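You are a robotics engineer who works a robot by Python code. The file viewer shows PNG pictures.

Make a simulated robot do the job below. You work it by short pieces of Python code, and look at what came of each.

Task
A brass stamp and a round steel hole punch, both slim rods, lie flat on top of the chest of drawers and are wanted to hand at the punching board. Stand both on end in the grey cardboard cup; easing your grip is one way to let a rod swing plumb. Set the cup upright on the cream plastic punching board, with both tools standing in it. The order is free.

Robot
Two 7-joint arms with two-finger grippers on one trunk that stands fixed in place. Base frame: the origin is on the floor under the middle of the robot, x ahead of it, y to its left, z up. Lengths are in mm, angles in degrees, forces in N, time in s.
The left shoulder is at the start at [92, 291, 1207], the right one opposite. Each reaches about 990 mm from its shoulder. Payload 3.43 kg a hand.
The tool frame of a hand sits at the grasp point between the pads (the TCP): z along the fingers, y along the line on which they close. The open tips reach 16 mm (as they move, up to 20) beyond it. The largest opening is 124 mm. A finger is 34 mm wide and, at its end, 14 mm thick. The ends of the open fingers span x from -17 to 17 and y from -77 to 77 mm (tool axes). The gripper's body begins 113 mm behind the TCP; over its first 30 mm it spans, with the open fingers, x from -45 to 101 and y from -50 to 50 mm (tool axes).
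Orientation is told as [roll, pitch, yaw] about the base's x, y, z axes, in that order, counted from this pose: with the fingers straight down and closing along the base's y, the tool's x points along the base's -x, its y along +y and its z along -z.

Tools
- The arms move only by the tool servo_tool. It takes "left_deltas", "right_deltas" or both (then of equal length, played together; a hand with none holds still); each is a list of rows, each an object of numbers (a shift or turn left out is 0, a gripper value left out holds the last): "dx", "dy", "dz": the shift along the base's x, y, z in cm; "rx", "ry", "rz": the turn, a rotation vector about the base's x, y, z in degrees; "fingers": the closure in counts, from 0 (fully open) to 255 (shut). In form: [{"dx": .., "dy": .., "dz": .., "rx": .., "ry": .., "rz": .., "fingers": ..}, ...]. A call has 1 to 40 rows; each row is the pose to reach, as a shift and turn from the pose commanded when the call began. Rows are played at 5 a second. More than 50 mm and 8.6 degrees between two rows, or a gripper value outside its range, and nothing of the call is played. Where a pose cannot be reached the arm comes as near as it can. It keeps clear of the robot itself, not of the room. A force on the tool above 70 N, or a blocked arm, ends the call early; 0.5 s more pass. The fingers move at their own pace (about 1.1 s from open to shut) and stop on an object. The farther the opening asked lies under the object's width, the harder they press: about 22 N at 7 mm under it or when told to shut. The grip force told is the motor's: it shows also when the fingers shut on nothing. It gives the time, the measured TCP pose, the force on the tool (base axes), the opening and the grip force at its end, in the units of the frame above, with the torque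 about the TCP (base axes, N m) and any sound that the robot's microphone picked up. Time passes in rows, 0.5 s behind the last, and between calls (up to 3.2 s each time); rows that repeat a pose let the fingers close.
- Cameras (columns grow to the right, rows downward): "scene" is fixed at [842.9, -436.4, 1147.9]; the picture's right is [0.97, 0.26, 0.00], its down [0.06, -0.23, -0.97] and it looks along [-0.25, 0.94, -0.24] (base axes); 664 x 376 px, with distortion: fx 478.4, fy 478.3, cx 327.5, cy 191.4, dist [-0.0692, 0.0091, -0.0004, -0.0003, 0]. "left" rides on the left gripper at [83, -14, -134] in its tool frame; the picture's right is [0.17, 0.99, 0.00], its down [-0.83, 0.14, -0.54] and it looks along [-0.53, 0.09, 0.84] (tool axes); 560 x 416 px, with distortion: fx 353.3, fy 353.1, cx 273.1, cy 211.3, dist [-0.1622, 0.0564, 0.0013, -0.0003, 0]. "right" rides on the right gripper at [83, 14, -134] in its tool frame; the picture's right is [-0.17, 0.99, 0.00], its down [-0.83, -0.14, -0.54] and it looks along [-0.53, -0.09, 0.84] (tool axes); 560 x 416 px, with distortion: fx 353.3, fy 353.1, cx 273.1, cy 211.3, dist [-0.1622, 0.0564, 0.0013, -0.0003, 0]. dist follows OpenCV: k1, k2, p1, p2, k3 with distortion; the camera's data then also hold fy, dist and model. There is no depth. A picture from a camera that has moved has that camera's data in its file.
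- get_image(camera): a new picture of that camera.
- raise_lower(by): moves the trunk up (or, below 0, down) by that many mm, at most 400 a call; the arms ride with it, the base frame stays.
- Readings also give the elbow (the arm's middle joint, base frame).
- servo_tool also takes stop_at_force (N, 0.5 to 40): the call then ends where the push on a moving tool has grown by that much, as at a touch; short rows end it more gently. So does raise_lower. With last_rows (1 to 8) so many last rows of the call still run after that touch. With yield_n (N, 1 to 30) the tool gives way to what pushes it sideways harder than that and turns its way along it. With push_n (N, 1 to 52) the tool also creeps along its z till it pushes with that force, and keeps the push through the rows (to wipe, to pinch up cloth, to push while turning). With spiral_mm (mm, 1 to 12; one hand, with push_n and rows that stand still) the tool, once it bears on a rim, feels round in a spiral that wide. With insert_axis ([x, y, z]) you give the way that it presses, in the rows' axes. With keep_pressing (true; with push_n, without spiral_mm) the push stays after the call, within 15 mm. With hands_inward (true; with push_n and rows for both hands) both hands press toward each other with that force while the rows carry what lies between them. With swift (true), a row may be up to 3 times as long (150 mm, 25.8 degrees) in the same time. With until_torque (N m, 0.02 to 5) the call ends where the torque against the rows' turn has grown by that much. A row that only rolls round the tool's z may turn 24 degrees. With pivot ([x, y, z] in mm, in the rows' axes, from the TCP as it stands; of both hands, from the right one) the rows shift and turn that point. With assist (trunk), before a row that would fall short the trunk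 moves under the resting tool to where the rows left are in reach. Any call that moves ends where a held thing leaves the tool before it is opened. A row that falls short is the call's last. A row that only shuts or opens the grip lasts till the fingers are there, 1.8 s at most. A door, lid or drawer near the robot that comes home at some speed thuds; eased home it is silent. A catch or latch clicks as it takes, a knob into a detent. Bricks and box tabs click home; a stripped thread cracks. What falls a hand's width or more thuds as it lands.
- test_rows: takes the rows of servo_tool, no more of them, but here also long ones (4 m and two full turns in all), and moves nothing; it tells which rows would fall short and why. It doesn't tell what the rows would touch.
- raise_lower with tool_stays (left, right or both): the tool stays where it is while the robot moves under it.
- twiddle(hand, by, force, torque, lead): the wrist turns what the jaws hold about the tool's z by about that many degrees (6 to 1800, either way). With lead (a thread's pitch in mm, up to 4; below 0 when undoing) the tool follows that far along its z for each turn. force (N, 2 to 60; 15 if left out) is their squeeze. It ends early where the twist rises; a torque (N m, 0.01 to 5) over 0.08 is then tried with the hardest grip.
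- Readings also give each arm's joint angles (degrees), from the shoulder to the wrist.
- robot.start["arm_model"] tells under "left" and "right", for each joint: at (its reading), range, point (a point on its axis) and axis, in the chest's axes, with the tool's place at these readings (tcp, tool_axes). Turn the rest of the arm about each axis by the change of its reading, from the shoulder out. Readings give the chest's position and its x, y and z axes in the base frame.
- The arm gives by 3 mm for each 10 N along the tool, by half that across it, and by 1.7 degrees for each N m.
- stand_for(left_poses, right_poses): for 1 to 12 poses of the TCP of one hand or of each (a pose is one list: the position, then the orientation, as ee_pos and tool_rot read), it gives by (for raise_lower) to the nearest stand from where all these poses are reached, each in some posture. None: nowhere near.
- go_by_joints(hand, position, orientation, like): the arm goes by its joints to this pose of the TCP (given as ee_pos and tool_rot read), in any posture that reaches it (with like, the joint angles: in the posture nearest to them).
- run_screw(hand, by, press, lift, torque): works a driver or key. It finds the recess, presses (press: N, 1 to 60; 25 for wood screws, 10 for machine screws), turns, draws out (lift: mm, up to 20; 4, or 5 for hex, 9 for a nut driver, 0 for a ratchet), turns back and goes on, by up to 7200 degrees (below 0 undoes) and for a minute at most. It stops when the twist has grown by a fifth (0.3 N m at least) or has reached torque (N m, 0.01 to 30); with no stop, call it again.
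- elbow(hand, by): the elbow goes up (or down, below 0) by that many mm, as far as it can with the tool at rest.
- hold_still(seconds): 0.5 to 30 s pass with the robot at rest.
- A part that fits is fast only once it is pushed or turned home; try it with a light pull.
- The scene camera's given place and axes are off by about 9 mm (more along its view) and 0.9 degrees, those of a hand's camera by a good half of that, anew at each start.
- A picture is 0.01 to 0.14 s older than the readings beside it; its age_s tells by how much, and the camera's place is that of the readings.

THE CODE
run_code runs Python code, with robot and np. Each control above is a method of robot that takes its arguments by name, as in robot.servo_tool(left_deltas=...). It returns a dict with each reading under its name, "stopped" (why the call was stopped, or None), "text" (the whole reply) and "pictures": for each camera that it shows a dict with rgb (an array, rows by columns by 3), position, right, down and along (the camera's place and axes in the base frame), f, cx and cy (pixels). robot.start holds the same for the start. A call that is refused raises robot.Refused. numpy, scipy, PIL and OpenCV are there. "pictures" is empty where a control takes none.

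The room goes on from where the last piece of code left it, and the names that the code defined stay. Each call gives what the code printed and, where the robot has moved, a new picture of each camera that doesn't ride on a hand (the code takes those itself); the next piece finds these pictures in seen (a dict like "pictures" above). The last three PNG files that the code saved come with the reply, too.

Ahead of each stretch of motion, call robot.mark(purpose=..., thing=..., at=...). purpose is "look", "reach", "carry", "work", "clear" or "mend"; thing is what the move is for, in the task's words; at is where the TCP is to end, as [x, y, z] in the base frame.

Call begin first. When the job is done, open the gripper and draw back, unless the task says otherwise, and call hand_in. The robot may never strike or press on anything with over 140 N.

Request:
begin()

```text
The code runs in /workdir/runs/start0.
t: 0.0
left_ee_pos: [451.2, 547.7, 1107.3]
left_tool_rot: [0.0, 0.0, 0.1]
left_force: [0.2, -0.1, 0.0]
left_torque: [0.01, 0.03, -0.03]
left_opening: 123.9
left_gripper_force: 0.0
left_joint angles: [23.2, 129.0, 12.9, 107.7, -77.0, 36.4, 119.9]
left_elbow: [164.1, 585.6, 1446.3]
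right_ee_pos: [511.9, 16.0, 1093.1]
right_tool_rot: [0.0, -0.1, 0.0]
right_force: [-0.1, -0.1, -1.0]
right_torque: [0.01, -0.04, -0.01]
right_opening: 123.7
right_gripper_force: 0.0
right_joint angles: [168.7, -2.8, -115.0, 92.8, -59.6, 44.3, -172.5]
right_elbow: [369.2, -244.1, 1472.6]
trunk travel left (down, up): [-361.0, 230.0]
chest position: [76.2, -0.2, 1218.1]
chest axes: [[0.84, 0.0003, -0.5427], [-0.0004, 1.0, 0.0], [0.5427, 0.0002, 0.84]]
at 0 s; pictures: scene
```

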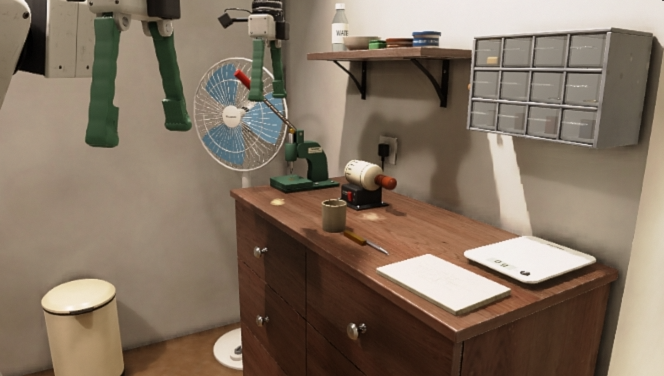

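```python
from PIL import Image
import cv2, json
print(robot.start.keys())
print(robot.start['arm_model'])
P={}
for c in ['scene','left','right']:
    r=robot.get_image(camera=c)
    p=r['pictures'][c]; P[c]=p
    print(c,{k:v for k,v in p.items() if k!='rgb'})
    im=Image.fromarray(p['rgb']); im.resize((im.width*2,im.height*2),Image.LANCZOS).save(c+'.png')
```

```text
dict_keys(['stopped', 'text', 't', 'left_ee_pos', 'left_tool_rot', 'left_force', 'left_torque', 'left_opening', 'left_gripper_force', 'left_joint angles', 'left_elbow', 'right_ee_pos', 'right_tool_rot', 'right_force', 'right_torque', 'right_opening', 'right_gripper_force', 'right_joint angles', 'right_elbow', 'trunk travel left (down, up)', 'chest position', 'chest axes', 'pictures', 'arm_model'])
{'left': {'at': [23.2, 128.99, 12.88, 107.67, -76.96, 36.37, 119.9], 'range': [[-66.0, 170.0], [-23.0, 147.0], [-147.0, 147.0], [2.0, 144.0], [-84.0, 84.0], [-115.0, 115.0], [-172.0, 172.0]], 'point': [[20.0, 216.0, 0.0], [20.0, 291.0, 0.0], [-8.6, 380.7, 66.8], [-48.8, 585.5, 240.0], [189.2, 506.4, 357.0], [244.2, 547.6, 315.6], [274.1, 547.6, 269.4]], 'axis': [[0.0, -1.0, 0.0], [0.9191, 0.0, 0.3939], [0.2479, -0.7772, -0.5784], [0.5033, 0.6134, -0.6086], [-0.0151, -0.698, -0.7159], [-0.7281, 0.4984, -0.4706], [-0.5428, -0.0001, 0.8398]], 'slides': [False, False, False, False, False, False, False], 'tcp': [377.2, 547.7, 109.9], 'tool_axes': [[-0.8398, -0.0002, -0.5428], [-0.0002, 1.0, 0.0], [0.5428, 0.0001, -0.8398]]}, 'right': {'at': [168.7, -2.84, -114.98, 92.84, -59.63, 44.32, -172.46], 'range': [[-66.0, 170.0], [-23.0, 147.0], [-147.0, 147.0], [2.0, 144.0], [-84.0, 84.0], [-115.0, 115.0], [-172.0, 172.0]], 'point': [[20.0, -216.1, 0.0], [20.0, -291.0, 0.0], [42.6, -285.2, 113.1], [108.3, -242.8, 372.8], [223.9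, 8.1, 355.9], [301.7, 15.5, 337.9], [331.6, 15.5, 291.7]], 'axis': [[0.0, -1.0, 0.0], [0.9806, 0.0, -0.1959], [0.1956, 0.0496, 0.9794], [-0.893, 0.4218, 0.157], [0.2155, 0.0943, 0.9719], [-0.1105, 0.9913, -0.0717], [0.5435, -0.0001, -0.8394]], 'slides': [False, False, False, False, False, False, False], 'tcp': [434.9, 15.5, 132.3], 'tool_axes': [[-0.8394, -0.0005, -0.5435], [-0.0004, 1.0, -0.0003], [0.5435, -0.0001, -0.8394]]}}
scene {'position': array([ 842.9, -436.4, 1147.9]), 'right': array([0.9658, 0.2594, 0.    ]), 'down': array([ 0.0616, -0.2293, -0.9714]), 'along': array([-0.252 ,  0.9382, -0.2374]), 'f': 478.4, 'cx': 327.5, 'cy': 191.4, 'fy': 478.3, 'dist': array([-0.0692,  0.0091, -0.0004, -0.0003,  0.    ]), 'model': 'radial', 'age_s': 0.104}
left {'position': array([ 367. ,  534.1, 1239.2]), 'right': array([-1.664e-01,  9.861e-01,  2.000e-04]), 'down': array([0.8301, 0.14  , 0.5397]), 'along': array([ 0.5322,  0.09  , -0.8418]), 'f': 353.3, 'cx': 273.1, 'cy': 211.3, 'fy': 353.1, 'dist': array([-0.1622,  0.0564,  0.0013, -0.0003,  0.    ]), 'model': 'radial', 'age_s': 0.044}
right {'position': array([ 427.7,   29.8, 1227.1]), 'right': array([ 1.645e-01,  9.863e-01, -1.000e-04]), 'down': array([ 0.831 , -0.1386,  0.5387]), 'along': array([ 0.5313, -0.0888, -0.8425]), 'f': 353.3, 'cx': 273.1, 'cy': 211.3, 'fy': 353.1, 'dist': array([-0.1622,  0.0564,  0.0013, -0.0003,  0.    ]), 'model': 'radial', 'age_s': 0.04}
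at 0 s; pictures: scene.png, left.png, right.png
```

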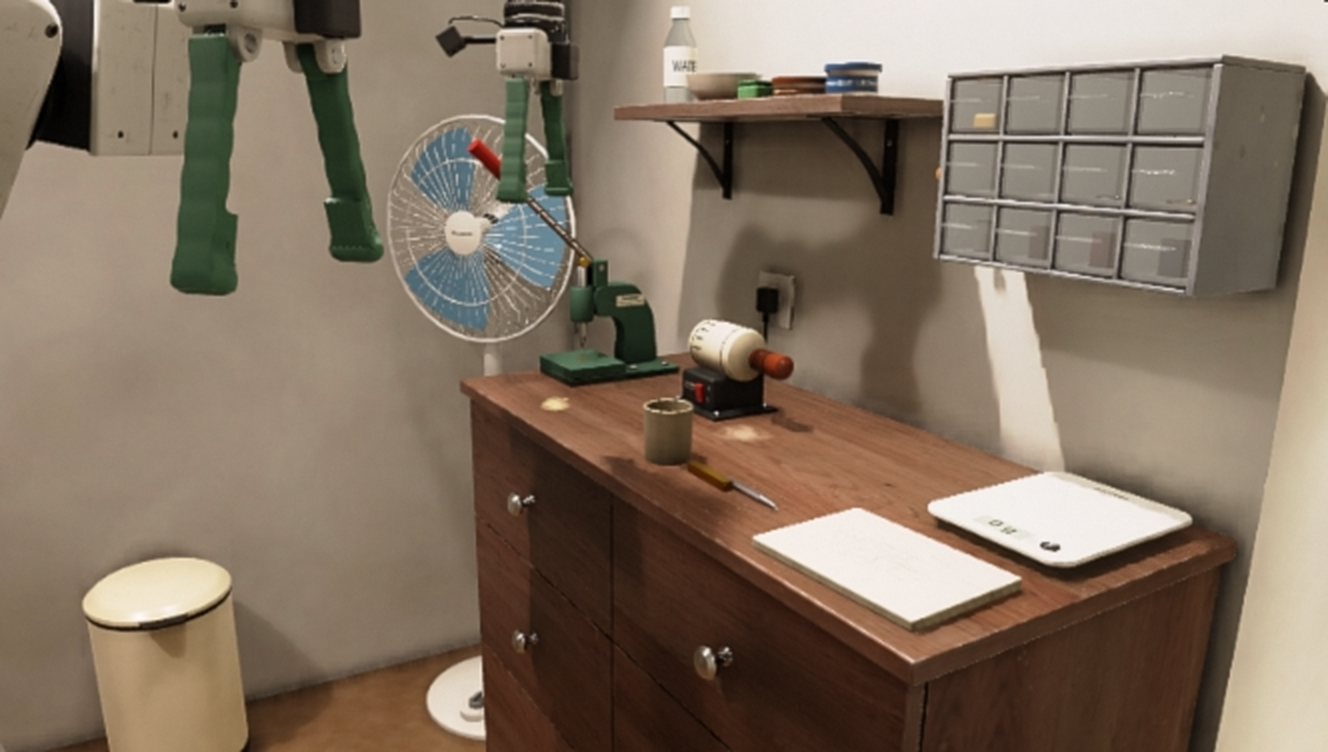

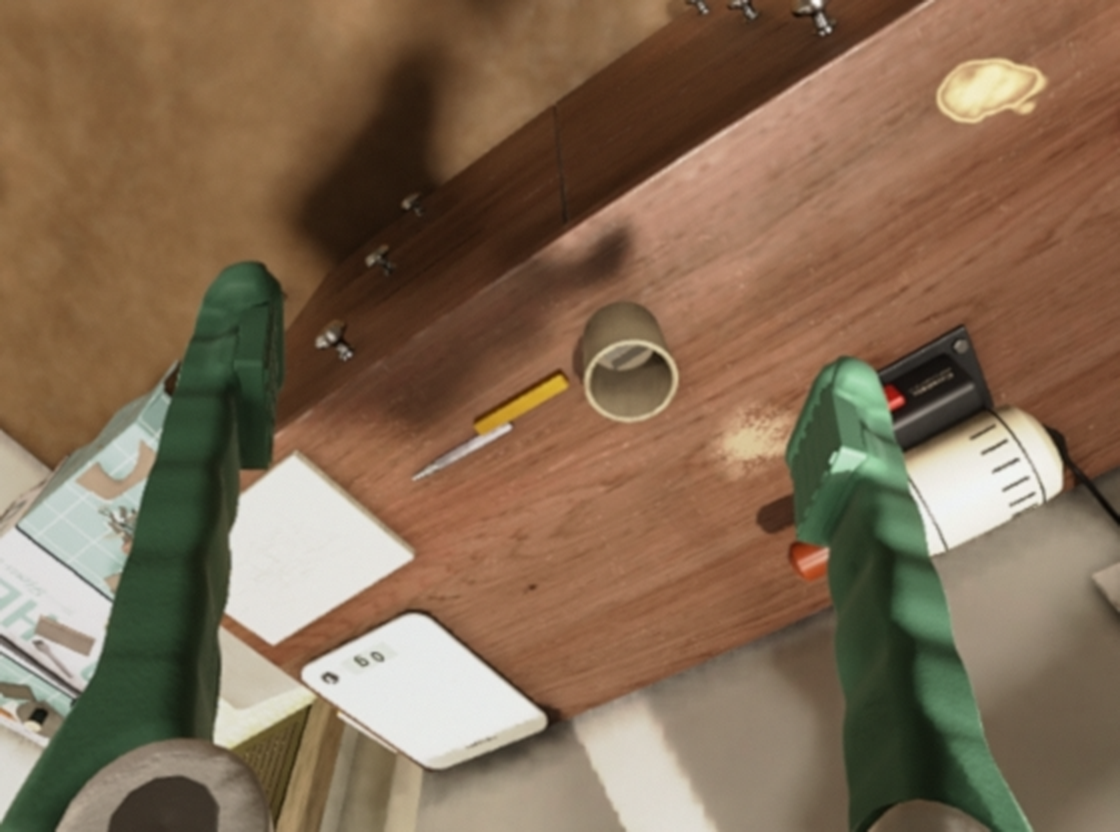

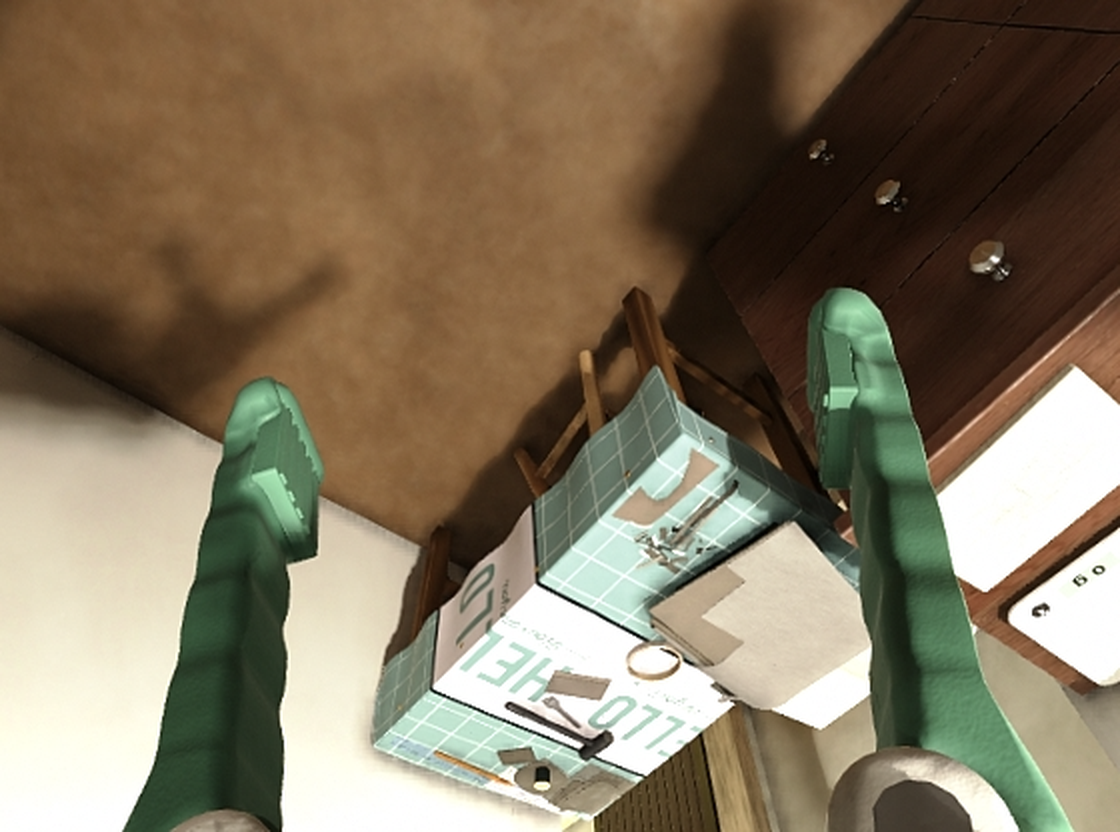

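```python
def crop(p,box,s,name):
    im=Image.fromarray(p['rgb']).crop(box)
    im=im.resize((im.width*s,im.height*s),Image.BICUBIC); im.save(name)
crop(P['left'],(195,135,355,255),8,'a.png')
crop(P['scene'],(305,185,405,265),12,'b.png')
def K(p): return np.array([[p['f'],0,p['cx']],[0,p['fy'],p['cy']],[0,0,1]])
def ray(p,uv):
    n=cv2.undistortPointsIter(np.array([[uv]],float),K(p),np.array(p['dist'],float),None,None,(3,100,1e-10))[0,0]
    d=n[0]*np.array(p['right'])+n[1]*np.array(p['down'])+np.array(p['along'])
    return np.array(p['position'],float),d/np.linalg.norm(d)
def onz(p,uv,z):
    o,d=ray(p,uv); return o+d*(z-o[2])/d[2]
def tri(*obs):
    A=np.zeros((3,3));b=np.zeros(3);rs=[]
    for p,uv in obs:
        o,d=ray(p,uv);M=np.eye(3)-np.outer(d,d);A+=M;b+=M@o;rs.append((o,M))
    x=np.linalg.solve(A,b)
    return x,[float(np.linalg.norm(M@(x-o))) for o,M in rs]
def proj(p,X):
    X=np.atleast_2d(np.array(X,float))-np.array(p['position'])
    R=np.array([p['right'],p['down'],p['along']])
    return cv2.projectPoints(X@R.T,np.zeros(3),np.zeros(3),K(p),np.array(p['dist'],float))[0][:,0]
np.set_printoptions(precision=1,suppress=True)
```

```text
at 0 s; pictures: a.png, b.png
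```

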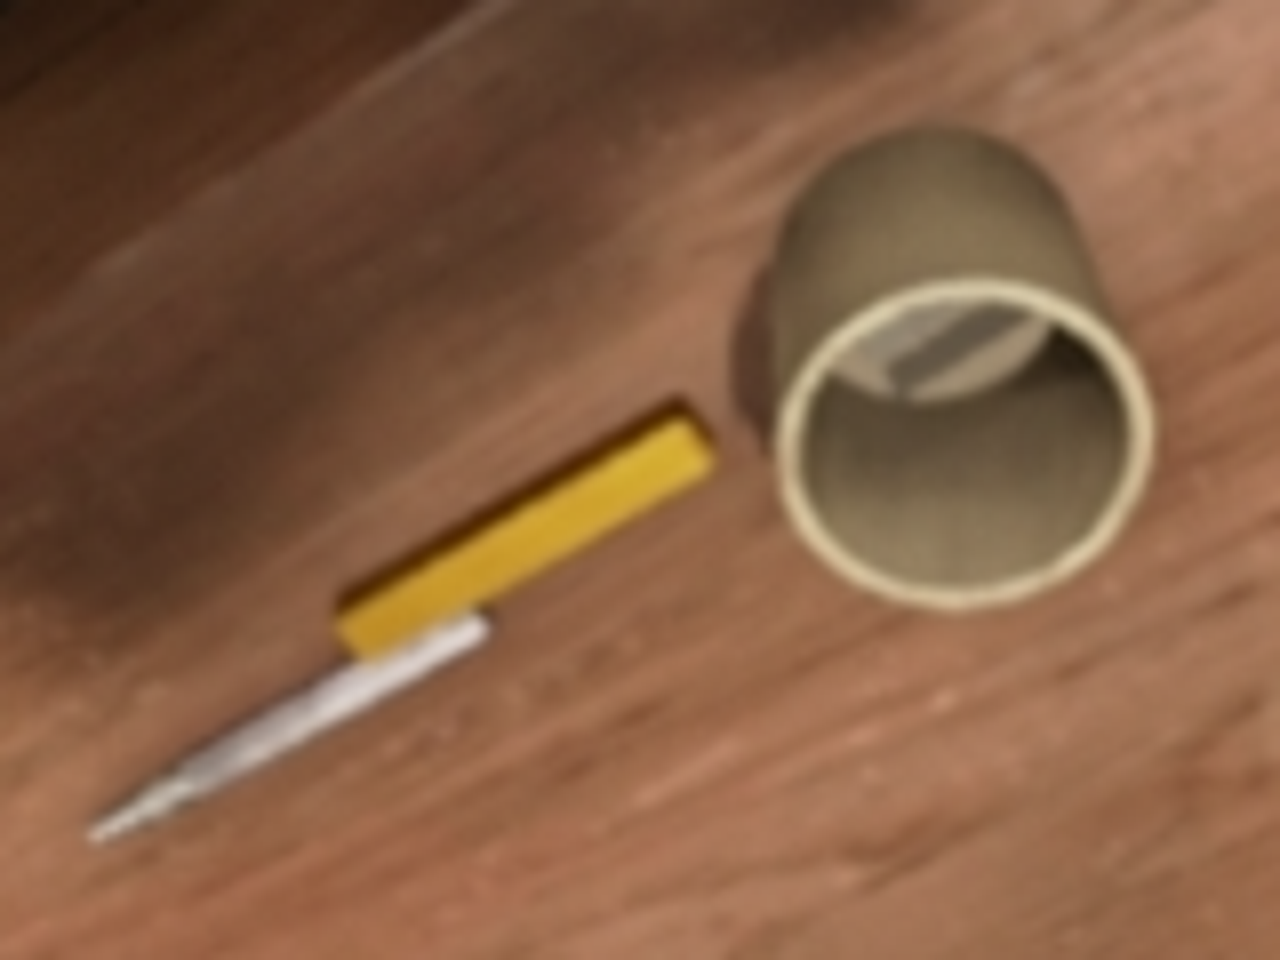

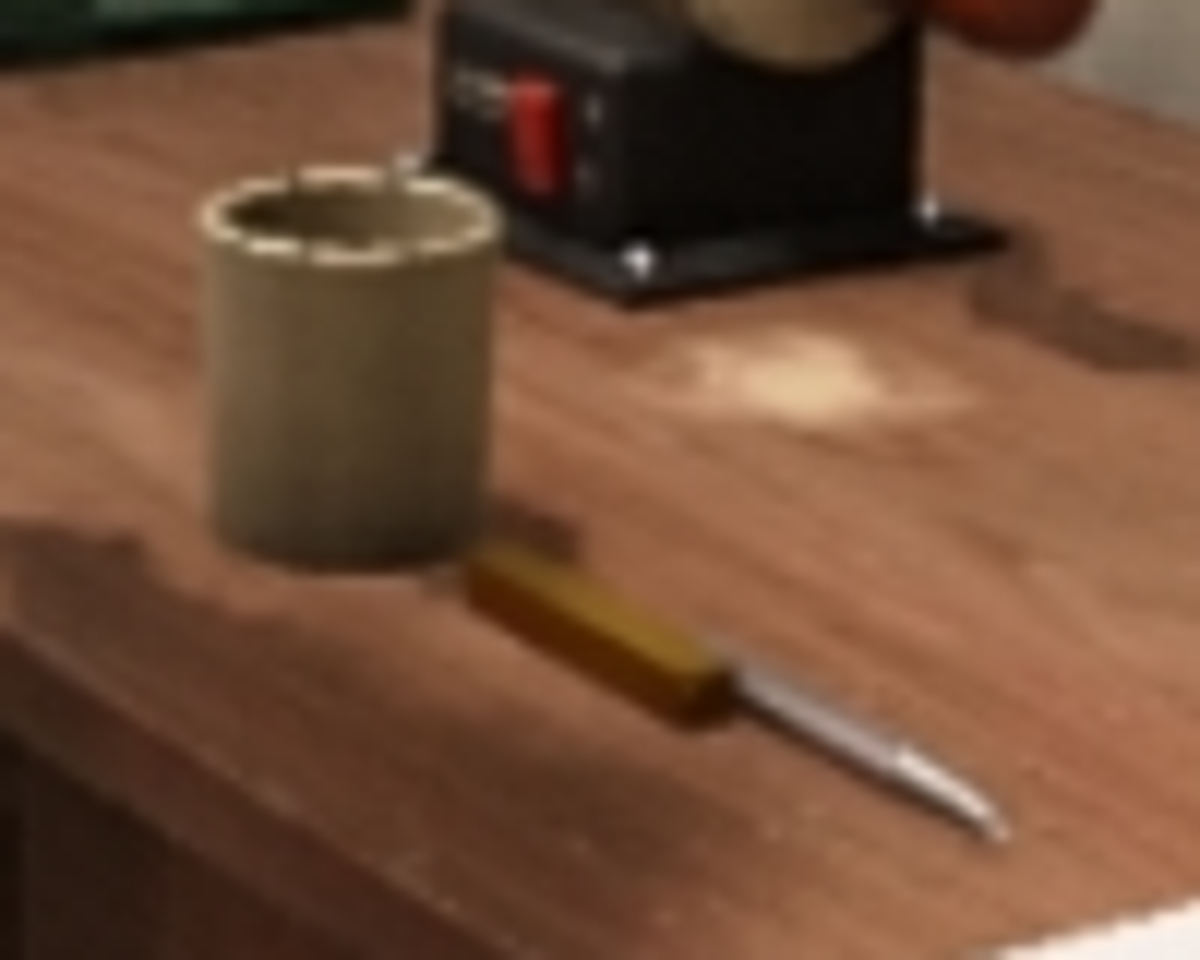

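```python
L=P['left'];S=P['scene'];Rr=P['right']
a=lambda X,Y:(195+X/8-.5,135+Y/8-.5)
b=lambda X,Y:(305+X/12-.5,185+Y/12-.5)
h=lambda X,Y:(X/2-.5,Y/2-.5)
pts={'punch tip':(a(90,836),b(1003,836)),
'stamp top near-front':(a(337,627),b(693,682)),
'stamp top near-back':(a(367,663),b(735,670)),
'stamp top far-front':(a(680,414),b(468,560)),
'stamp top far-back':(a(715,458),b(515,548)),
'cup rim c':(a(966,443),b(351,217)),
'board c1':(h(297,452),h(753,537)),
'board c2':(h(414,556),h(859,508)),
'board c3':(h(273,644),h(1021,578)),
'stain':(h(990,90),h(556,404)),
'dust':(h(752,440),h(744,433)),
'knob':(h(330,337),h(706,662)),
}
for k,(u,v) in pts.items(): print(k,tri((L,u),(S,v)))
print('R', tri((L,h(297,452)),(Rr,h(1073,366))),tri((S,h(753,537)),(Rr,h(1073,366))))
print('R', tri((L,h(273,644)),(Rr,h(984,591))),tri((S,h(1021,578)),(Rr,h(984,591))))
print('knob', tri((L,h(330,337)),(Rr,h(987,257))),tri((S,h(706,662)),(Rr,h(987,257))))
```

```text
punch tip (array([723. , 484.8, 789.4]), [1.4008216477187156, 1.4008216477188669])
stamp top near-front (array([660.4, 528.6, 796.5]), [1.4441717254308946, 1.4441717254309816])
stamp top near-back (array([666.9, 535.1, 797.1]), [1.3587856683200041, 1.35878566832009])
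stamp top far-front (array([605.3, 584.1, 796.8]), [1.830071404612524, 1.830071404612388])
stamp top far-back (array([612.8, 591.8, 797.4]), [1.8218732880106567, 1.8218732880103752])
cup rim c (array([572.5, 622.9, 852.8]), [1.383856553368077, 1.3838565533680844])
board c1 (array([711.3, 393.2, 793.9]), [3.470809367069715, 3.470809367069349])
board c2 (array([804.1, 491.8, 794.9]), [2.9131279058674457, 2.913127905867831])
board c3 (array([949.2, 359.2, 795. ]), [2.3262693619931754, 2.3262693619931207])
stain (array([360.1, 810.4, 793.4]), [1.0422422348446154, 1.042242234844419])
dust (array([642.4, 743.3, 789.4]), [2.433082202440519, 2.4330822024403833])
knob (array([672.2, 384.8, 663.2]), [0.7757027874686869, 0.7757027874688883])
R (array([718.2, 389. , 783.8]), [2.630031753110208, 2.630031753110192]) (array([714.3, 381. , 798.9]), [2.793511334433873, 2.7935113344339784])
R (array([953.1, 357.2, 790.1]), [0.801076708969695, 0.8010767089698734]) (array([949. , 354.3, 797.1]), [2.061139159065315, 2.061139159065455])
knob (array([676.8, 382.7, 656.1]), [1.4927388294748138, 1.4927388294752315]) (array([674. , 376.6, 667.8]), [0.7777465760860487, 0.7777465760862716])
at 0 s; pictures: none, as the robot has not moved
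```

```python
from scipy.spatial.transform import Rotation as Ro, Slerp
R0=np.diag([-1.,1,-1])
def rpy2R(r): return Ro.from_euler('xyz',r,degrees=True).as_matrix()@R0
def R2rpy(R): return Ro.from_matrix(R@R0.T).as_euler('xyz',degrees=True)
def row(p0,Ra,p,R,f=None):
    d=(np.array(p,float)-p0)/10; rv=Ro.from_matrix(R@Ra.T).as_rotvec(degrees=True)
    r=dict(dx=d[0],dy=d[1],dz=d[2],rx=rv[0],ry=rv[1],rz=rv[2]); r={k:float(v) for k,v in r.items()}
    if f is not None: r['fingers']=float(f)
    return r
def Rside(az,b):
    hh=np.array([np.cos(np.radians(az)),np.sin(np.radians(az)),0]);Z=np.array([0,0,1.]);b=np.radians(b)
    z=np.cos(b)*hh-np.sin(b)*Z; x=np.sin(b)*hh+np.cos(b)*Z
    return np.array([x,np.cross(z,x),z]).T
cp=np.array(robot.start['left_ee_pos'],float); cR=rpy2R(robot.start['left_tool_rot'])
for n,uv in [('l',a(777,450)),('r',a(1155,435)),('t',a(975,279)),('b',a(955,608))]: print(n,onz(L,uv,853))
print('punch butt',onz(L,a(481,620),791),'tip',onz(L,a(90,836),789))
print('press',onz(S,h(570,385),785),onz(S,h(678,370),785),'edge',onz(S,h(462,382),785),onz(S,h(916,668),785),onz(S,h(1238,542),785))
Rv=rpy2R([0,0,-45])
def test(seq):
    rows=[row(cp,cR,p,R) for p,R in seq]
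    print(robot.test_rows(left_deltas=rows)['text'])
test([([572,623,950],Rv),([572,623,835],Rv),([572,623,880],Rv),([820,386,880],Rv),([820,386,845],Rv),([820,386,900],Rv),([606,591,900],Rv),([606,591,806],Rv),([606,591,900],Rv)])
for az in [45,20,0,-20,-45,-70]:
    print(az,robot.stand_for(left_poses=[[820,386,885]+list(R2rpy(Rside(az,8))),[820,386,960]+list(R2rpy(Rside(az,8))),[820,386,845,0,0,-45],[820,386,900,0,0,-45],[606,591,806,0,0,-45]])['text'])
```

```text
l [577.1 593.2 853. ]
r [564.4 651.3 853. ]
t [542.8 617.1 853. ]
b [601.1 627.4 853. ]
punch butt [656.2 554.7 791. ] tip [721.7 484.4 789. ]
press [327.7 954.5 785. ] [ 468.2 1102.8  785. ] edge [152.1 928.3 785. ] [864.9 208.3 785. ] [1169.9  519.9  785. ]
left hand would fall short: row 4, 5, 6, 7 (row 4: joint 2, 5 at its end (1 is at the shoulder); short by 150.0 mm and 0.0 degrees; another posture of the arm reaches the last pose; with assist the robot looks for a place from which the rows are in reach)
45 by: -200.0
20 by: -200.0
0 by: -200.0
-20 by: -200.0
-45 by: -200.0
-70 by: -200.0
at 0 s; pictures: scene
```

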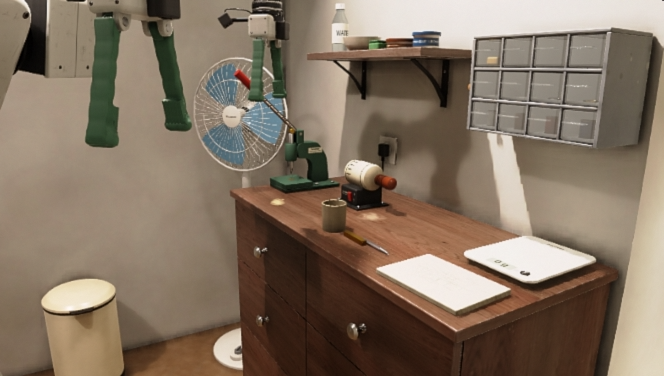

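```python
from scipy.optimize import least_squares
M=robot.start['arm_model']['left']
q0=np.array(M['at']);rng=np.array(M['range']);pt=np.array(M['point']);ax=np.array(M['axis']);ax/=np.linalg.norm(ax,axis=1)[:,None]
Cp=np.array(robot.start['chest position']);CR=np.array(robot.start['chest axes']).T
def rod(k,t):
    Kx=np.array([[0,-k[2],k[1]],[k[2],0,-k[0]],[-k[1],k[0],0]]);return np.eye(3)+np.sin(t)*Kx+(1-np.cos(t))*Kx@Kx
def fk(q,C=None,full=False):
    c,Rc=C if C is not None else (Cp,CR)
    R=Rc.copy();t=c.copy();js=[]
    for i in range(7):
        js.append(R@pt[i]+t)
        Ri=rod(ax[i],np.radians(q[i]-q0[i]));t=t+R@(pt[i]-Ri@pt[i]);R=R@Ri
    o=(R@np.array(M['tcp'])+t,R@np.array(M['tool_axes']).T)
    return o+(np.array(js),) if full else o
print(fk(q0,full=True))
def ik(p,R,qi,C=None,w=0.02,mar=3):
    def f(q):
        pp,RR=fk(q,C);return np.r_[pp-p,5*Ro.from_matrix(RR@R.T).as_rotvec(degrees=True),w*(q-qi)]
    s=least_squares(f,np.clip(qi,rng[:,0]+mar+.1,rng[:,1]-mar-.1),bounds=(rng[:,0]+mar,rng[:,1]-mar),max_nfev=60)
    return s.x,np.linalg.norm(s.fun[:6])
def Rtilt(yaw,t):
    return Ro.from_euler('z',yaw,degrees=True).as_matrix()@Ro.from_euler('y',-t,degrees=True).as_matrix()@R0
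for yaw in [-45,-20,0]:
  for t in [0,20,35,50]:
    q=q0;out=[]
    for p in [[572,623,835],[820,386,850],[820,386,890]]:
        q,e=ik(np.array(p),Rtilt(yaw,t),q);out.append((q.round(),round(e)))
    print(yaw,t,out)
for yaw in [-45,135]:
    q,e=ik(np.array([606,591,806]),Rtilt(yaw,0),q0 if yaw<0 else q0-np.r_[0,0,0,0,0,0,200]);print(q,e)
    q,e=ik(np.array([654,558,806]),Rtilt(yaw,0),q);print(q,e)
for az in [70,45,20,0,-20,-45,-70]:
    qq,e=ik(np.array([820,386,885]),Rside(az,8),q);print(az,qq,round(e),fk(qq,full=True)[2][3])
```

```text
(array([ 452.5,  547.6, 1105.7]), array([[-1., -0.,  0.],
       [-0.,  1.,  0.],
       [-0.,  0., -1.]]), array([[  92.9,  215.8, 1207.2],
       [  92.9,  290.8, 1207.2],
       [ 105.1,  380.5, 1278.9],
       [ 165.2,  585.3, 1446.2],
       [ 428.7,  506.3, 1415.3],
       [ 452.4,  547.5, 1350.7],
       [ 452.4,  547.5, 1295.6]]))
-45 0 [(array([-25., 133.,  11.,  80., -38.,  29.,  77.]), 0), (array([-59., 144.,  86.,  57., -72.,   0.,  66.]), 90), (array([-56., 144.,  86.,  58., -75.,   2.,  67.]), 89)]
-45 20 [(array([-19., 117.,  11.,  83., -28.,  29.,  70.]), 0), (array([-58., 144.,  79.,  52., -58.,  15.,  66.]), 29), (array([-54., 144.,  79.,  52., -61.,  16.,  67.]), 27)]
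-45 35 [(array([-18., 107.,  12.,  82., -18.,  34.,  66.]), 0), (array([-48., 144.,  41.,  58., -14.,  32.,  94.]), 0), (array([-43., 143.,  40.,  61., -17.,  33.,  94.]), 0)]
-45 50 [(array([ 49.,  78., -24.,  71., -51.,  34.,  36.]), 0), (array([ 93.,  41., -46.,  50., -59.,   7.,  38.]), 0), (array([ 95.,  42., -45.,  54., -62.,   5.,  41.]), 0)]
-20 0 [(array([-26., 131.,  15.,  80., -43.,  28.,  99.]), 0), (array([-59., 144.,  86.,  57., -72.,   0.,  91.]), 90), (array([-56., 144.,  86.,  58., -75.,   2.,  92.]), 89)]
-20 20 [(array([-14., 113.,  12.,  91., -32.,  14.,  94.]), 0), (array([-61., 144.,  86.,  56., -61.,   1.,  90.]), 18), (array([-57., 144.,  86.,  56., -64.,   2.,  91.]), 16)]
-20 35 [(array([ 33.,  82.,  -9.,  93., -47.,   3.,  71.]), 0), (array([ 90.,  36., -36.,  62., -66., -30.,  65.]), 0), (array([ 93.,  36., -35.,  64., -71., -31.,  69.]), 0)]
-20 50 [(array([ -1.,  76.,  19.,  95., -30.,   9.,  65.]), 0), (array([ 72.,  36., -19.,  75., -52., -29.,  53.]), 0), (array([ 75.,  37., -18.,  77., -57., -31.,  57.]), 0)]
0 0 [(array([-27., 130.,  18.,  79., -46.,  27., 118.]), 0), (array([-59., 144.,  86.,  57., -72.,   0., 111.]), 90), (array([-56., 144.,  86.,  58., -75.,   2., 112.]), 89)]
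0 20 [(array([-14., 113.,  14.,  96., -35.,   4., 115.]), 0), (array([-63., 144.,  90.,  60., -64., -10., 111.]), 21), (array([-59., 144.,  90.,  60., -67.,  -8., 112.]), 20)]
0 35 [(array([ -0.,  97.,   6., 104., -28.,  -9., 103.]), 0), (array([-46., 144.,  50.,  76., -33.,  -8., 133.]), 0), (array([-42., 143.,  51.,  78., -37.,  -6., 134.]), 0)]
0 50 [(array([ -4.,  73.,  21., 107., -25., -16.,  80.]), 0), (array([ 67.,  30., -17.,  84., -38., -52.,  58.]), 0), (array([ 70.,  29., -13.,  86., -47., -55.,  63.]), 0)]
[-32.7 138.1  14.8  75.7 -35.1  29.9  81.8] 0.011118652178052501
[-38.3 144.   19.7  67.2 -36.9  34.2  83.5] 0.004052113595484191
[ -33.6  136.7   18.1   75.1  -38.6   28.9 -100.5] 0.010474312380829628
[-38.7 143.5  21.1  66.8 -38.5  33.7 -97.6] 0.0029371135942562023
70 [-63.  144.   71.9  81.5 -56.1 -77.2  -6.7] 172 [ 419.3  492.3 1163.6]
45 [-63.  144.   59.9  88.6 -15.7 -84.7 -39.4] 70 [ 417.1  494.6 1157.7]
20 [-63.  144.   45.9  87.3  29.5 -71.  -73.6] 3 [ 413.7  498.4 1151.8]
0 [-63.  136.9  41.2  86.3  43.1 -44.2 -84. ] 0 [ 384.2  538.3 1153. ]
-20 [-63.  133.1  38.8  77.2  45.3 -14.5 -81.1] 0 [ 366.4  558.1 1154. ]
-45 [-63.  144.   13.2  48.3  68.4   3.8 -54.1] 17 [ 403.6  511.1 1143.9]
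-70 [-63.  136.9  37.7  48.   54.3  42.2 -66.6] 84 [ 383.2  539.2 1151.8]
at 0 s; pictures: none, as the robot has not moved
```

```python
for yaw,t in [(-45,35),(-30,40)]:
  Rt=Rtilt(yaw,t)
  for az in [0,-20]:
    print(yaw,t,az)
    test([([540,655,930],Rt),([572,623,830],Rt),([572,623,870],Rt),([820,386,870],Rt),([820,386,840],Rt),([790,410,910],Rt),([606,591,860],Rv),([606,591,806],Rv),([606,591,900],Rv),([820,386,970],Rside(az,8)),([820,386,885],Rside(az,8)),([780,386,930],Rside(az,8)),([654,558,860],Rv),([654,558,806],Rv),([654,558,900],Rv),([820,386,970],Rside(az,8)),([820,386,885],Rside(az,8))])
for x in [700,740,780,800,820,850,880]:
    print(x,robot.stand_for(left_poses=[[x,1206-x,845,0,0,-45]])['text'])
print(onz(Rr,h(660,368),600),onz(Rr,h(680,400),700))
```

```text
-45 35 0
left hand would fall short: row 10, 11, 12, 13, 16, 17 (row 10: joint 1, 7 at its end (1 is at the shoulder); short by 137.0 mm and 97.0 degrees; another posture of the arm reaches the last pose; with assist the robot looks for a place from which the rows are in reach)
-45 35 -20
left hand would fall short: row 10, 11, 12, 13, 16, 17 (row 10: joint 1, 2, 4, 5 at its end (1 is at the shoulder); short by 98.0 mm and 65.0 degrees; another posture of the arm reaches the last pose; with assist the robot looks for a place from which the rows are in reach)
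-30 40 0
left hand would fall short: row 10, 11, 12, 13, 16, 17 (row 10: the arm would meet the robot's body; short by 30.0 mm and 22.0 degrees; another posture of the arm reaches the last pose; with assist the robot looks for a place from which the rows are in reach)
-30 40 -20
left hand would fall short: row 10, 11, 12, 13, 16, 17 (row 10: joint 3 at its end (1 is at the shoulder); short by 248.0 mm and 165.0 degrees; another posture of the arm reaches the last pose; with assist the robot looks for a place from which the rows are in reach)
700 by: -200.0
740 by: -200.0
780 by: -200.0
800 by: -100.0
820 by: -200.0
850 by: None
880 by: None
[776.2  86.8 600. ] [755.   92.5 700. ]
at 0 s; pictures: scene
```

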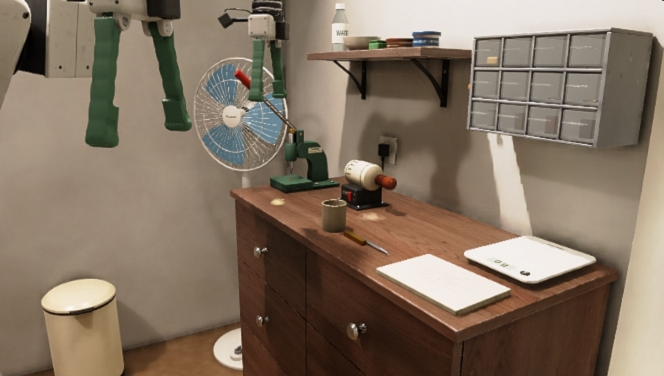

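```python
def mkrows(seq):
    rows=[];prev=np.zeros(3)
    for s in seq:
        r=row(cp,cR,s[0],s[1],s[2] if len(s)>2 else None)
        v=np.array([r['rx'],r['ry'],r['rz']]);n=np.linalg.norm(v)
        if n>1e-6:
            v2=v*(n-360)/n
            if np.linalg.norm(v2-prev)<np.linalg.norm(v-prev): v=v2
        r['rx'],r['ry'],r['rz']=map(float,v);prev=v;rows.append(r)
    return rows
def test(seq): print(robot.test_rows(left_deltas=mkrows(seq))['text'])
for yaw,t in [(-45,35)]:
  Rt=Rtilt(yaw,t)
  for az in [10,0,-20]:
    print(yaw,t,az)
    test([([540,655,930],Rt),([572,623,830],Rt),([572,623,870],Rt),([820,386,870],Rt),([820,386,840],Rt),([790,410,910],Rt),([606,591,860],Rv),([606,591,806],Rv),([606,591,900],Rv),([820,386,970],Rside(az,8)),([820,386,885],Rside(az,8)),([780,386,930],Rside(az,8)),([654,558,860],Rv),([654,558,806],Rv),([654,558,900],Rv),([820,386,970],Rside(az,8)),([820,386,885],Rside(az,8))])
crop(S,(70,80,210,160),9,'a.png')
crop(Rr,(90,170,190,300),8,'b.png')
```

```text
-45 35 10
every row is in reach
-45 35 0
every row is in reach
-45 35 -20
every row is in reach
at 0 s; pictures: scene, a.png, b.png
```

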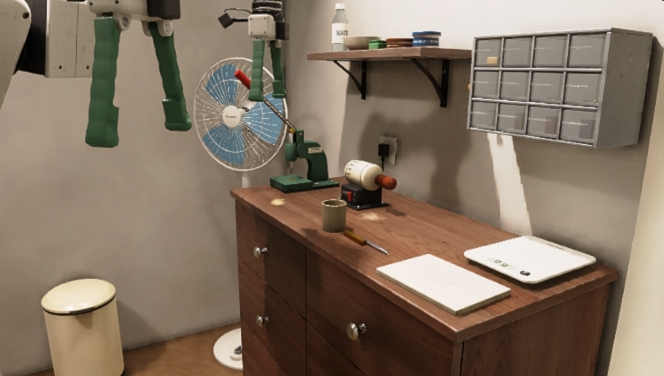

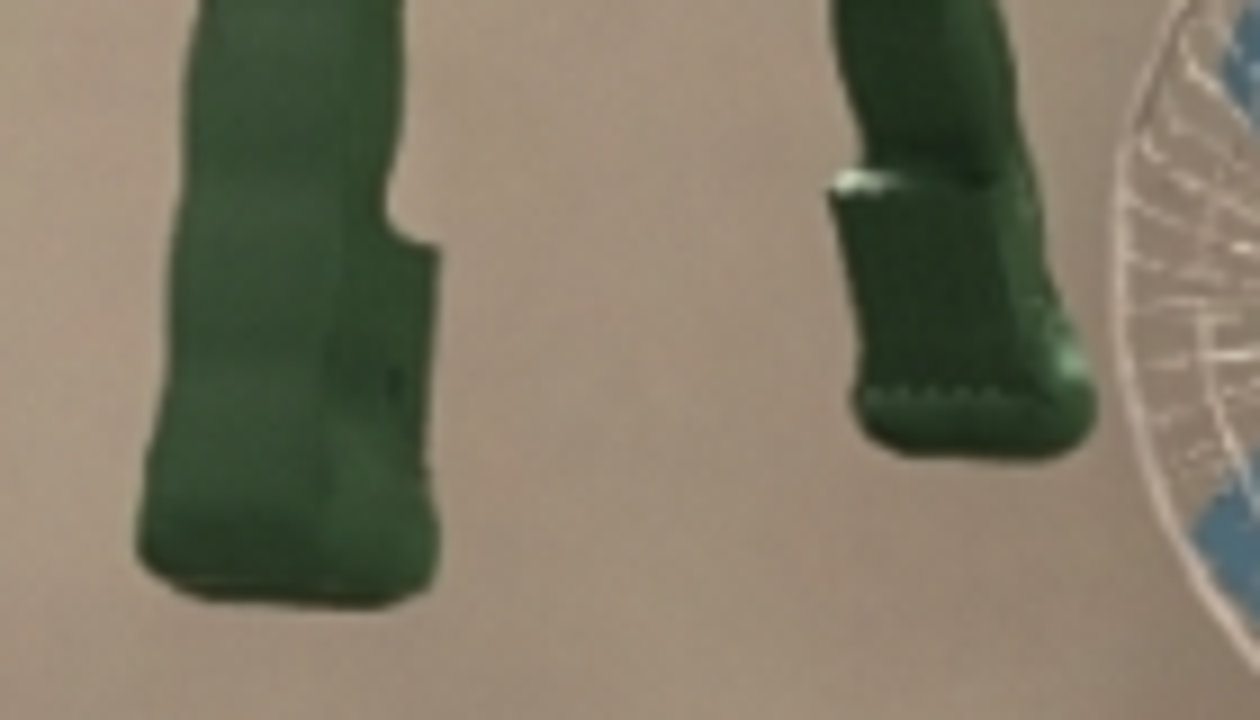

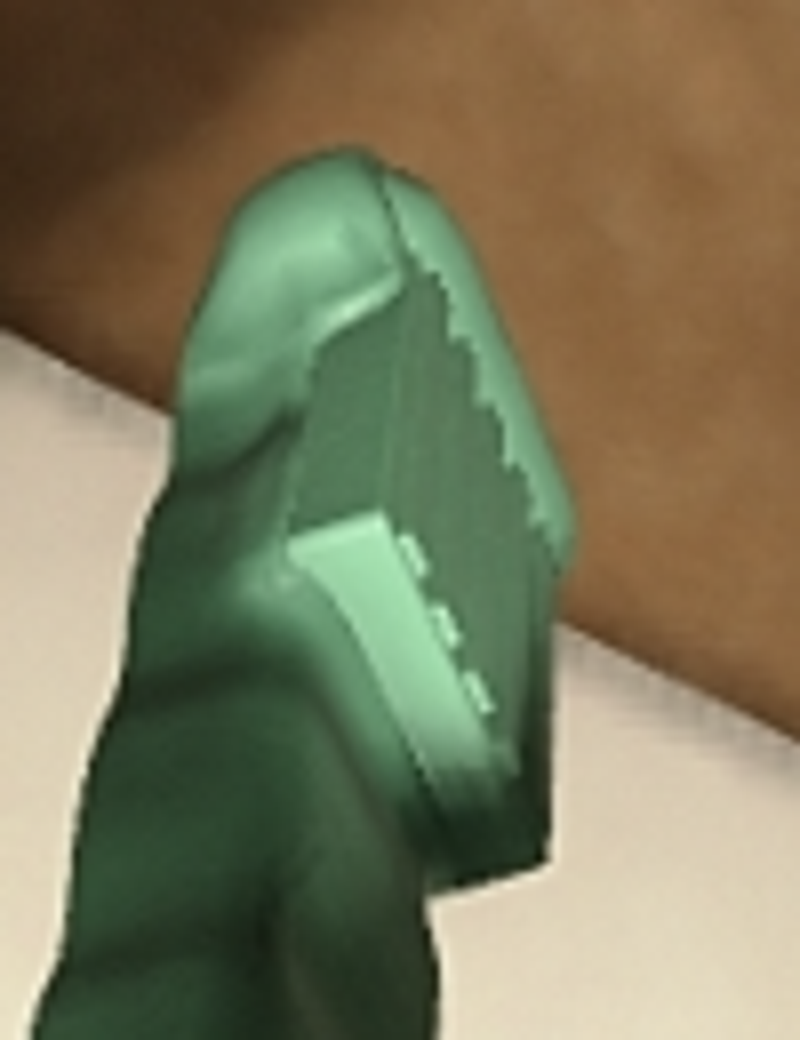

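```python
from scipy.ndimage import gaussian_filter1d
cf=0.
def cnt(o): return float(np.clip(255*(1-o/124),0,255))
def plan(wps,v=32,w=7.5,smooth=0.8,acc=2.0):
    # wps: (pos,R[,fingers]); rounded corners, eased ends
    ps=[cp];Rs=[cR];fs=[cf]
    for s in wps: ps.append(np.array(s[0],float));Rs.append(s[1]);fs.append(s[2] if len(s)>2 else fs[-1])
    T=[0]
    for i in range(1,len(ps)):
        T.append(T[-1]+max(np.linalg.norm(ps[i]-ps[i-1])/v,np.degrees(Ro.from_matrix(Rs[i]@Rs[i-1].T).magnitude())/w,1e-3))
    N=600;tt=np.linspace(0,T[-1],N)
    X=np.array([np.interp(tt,T,np.array(ps)[:,k]) for k in range(3)]).T
    Q=Slerp(T,Ro.from_matrix(Rs))(tt).as_quat()
    for i in range(1,N):
        if Q[i]@Q[i-1]<0:Q[i]*=-1
    A=np.c_[X,Q]
    if smooth and len(wps)>1:
        B=np.r_[2*A[0]-A[:0:-1],A,2*A[-1]-A[-2::-1]]
        A=gaussian_filter1d(B,smooth*N/T[-1],axis=0)[N-1:2*N-1]
    n=max(2,int(np.ceil(T[-1]+acc)))
    k=np.arange(n)+.5;sp=np.minimum(1,np.minimum(k,n-k)/acc);s=np.cumsum(sp)/sp.sum()*T[-1]
    out=[]
    for t in s:
        z=np.array([np.interp(t,tt,A[:,j]) for j in range(7)])
        out.append((z[:3],Ro.from_quat(z[3:]).as_matrix(),float(np.interp(t,T,fs))))
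    return out
def show(r):
    print('stopped',r['stopped'],{k[5:]:r[k] for k in r if k.startswith('left_')},r.get('chest position'))
    for l in r['text'].split('\n'):
        if not l.startswith(('left_','right_','chest','trunk')): print('  ',l)
def play(seq,**kw):
    global cp,cR,cf,last
    r=robot.servo_tool(left_deltas=mkrows(seq),**kw);last=r
    if r['stopped']: cp=np.array(r['left_ee_pos'],float);cR=rpy2R(r['left_tool_rot'])
    else: cp=np.array(seq[-1][0],float);cR=seq[-1][1]
    if len(seq[-1])>2: cf=seq[-1][2]
    show(r);print('cmd',cp,R2rpy(cR),cf);return r
def pic(c='left',name=None,s=2):
    p=robot.get_image(camera=c)['pictures'][c]
    im=Image.fromarray(p['rgb']); im.resize((im.width*s,im.height*s),Image.BICUBIC).save(name or c+'.png');return p
robot.mark(purpose='reach',thing='grey cardboard cup',at=[572,623,830])
play(plan([([548,622,970],Rtilt(-40,8),cnt(100))]))
L1=pic()
```

```text
stopped None {'ee_pos': [548.6, 620.3, 969.1], 'tool_rot': [-0.1, -7.7, -40.3], 'force': [-1.4, -0.3, -1.2], 'torque': [0.03, 0.0, -0.01], 'opening': 100.4, 'gripper_force': 0.1, 'joint angles': [0.9, 127.4, 4.9, 89.4, -48.1, 33.6, 75.9], 'elbow': [247.0, 595.5, 1392.3]} [76.3, -0.3, 1217.9]
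   t: 2.1
   left joints allow a turn about the tool's z of: [270.0, -100.0]
cmd [548. 622. 970.] [  0.  -8. -40.] 49.35483870967743
at 2 s; pictures: scene, left.png
```

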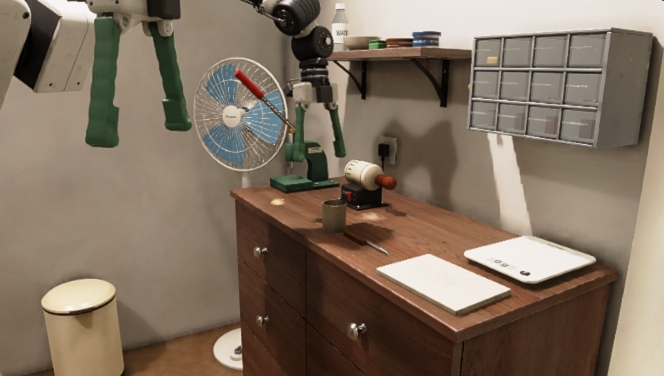

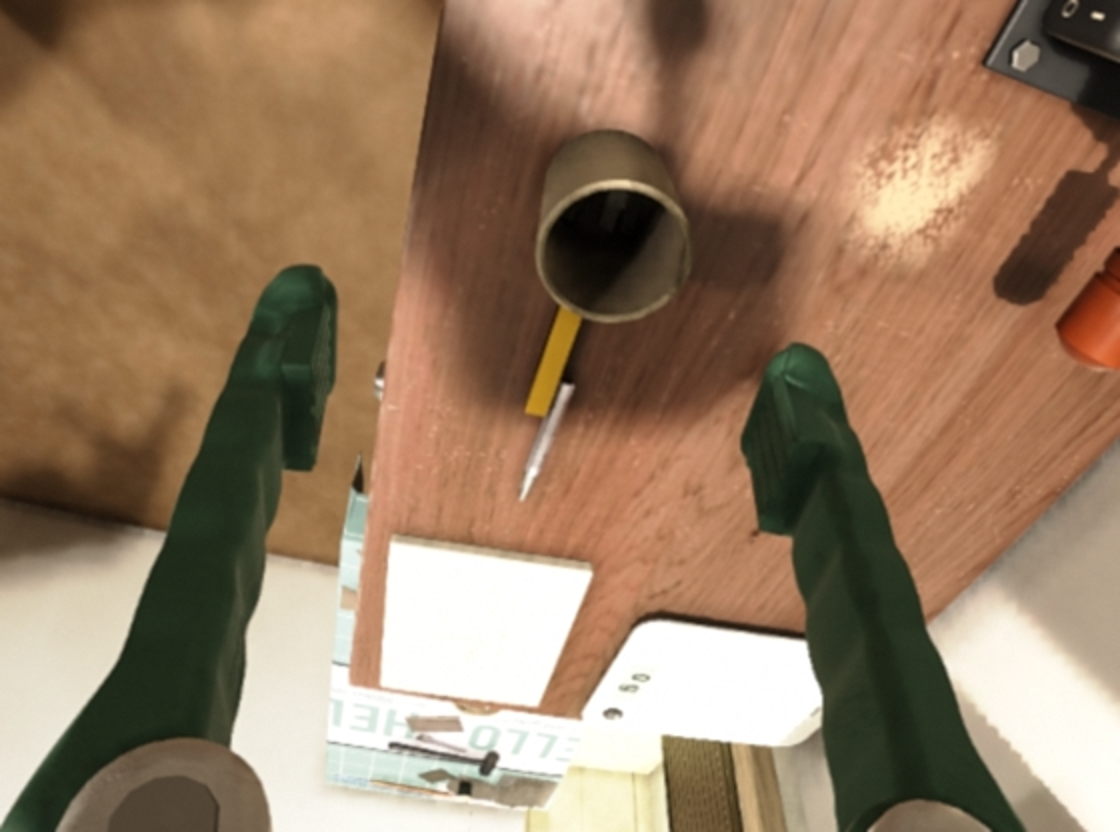

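```python
def cropg(p,box,s,name,g=0.5):
    q=dict(p);q['rgb']=(255*(p['rgb']/255.)**g).astype(np.uint8);crop(q,box,s,name)
def avgpic(c='left',n=6):
    ps=[robot.get_image(camera=c)['pictures'][c] for i in range(n)]
    q=dict(ps[0]);q['rgb']=np.mean([p['rgb'] for p in ps],axis=0);return q
A1=avgpic()
cropg(A1,(255,55,360,170),9,'a.png',0.4)
cropg(A1,(240,145,320,260),9,'b.png',1)
cropg(A1,(170,255,320,365),8,'c.png',1.5)
```

```text
at 2 s; pictures: a.png, b.png, c.png
```

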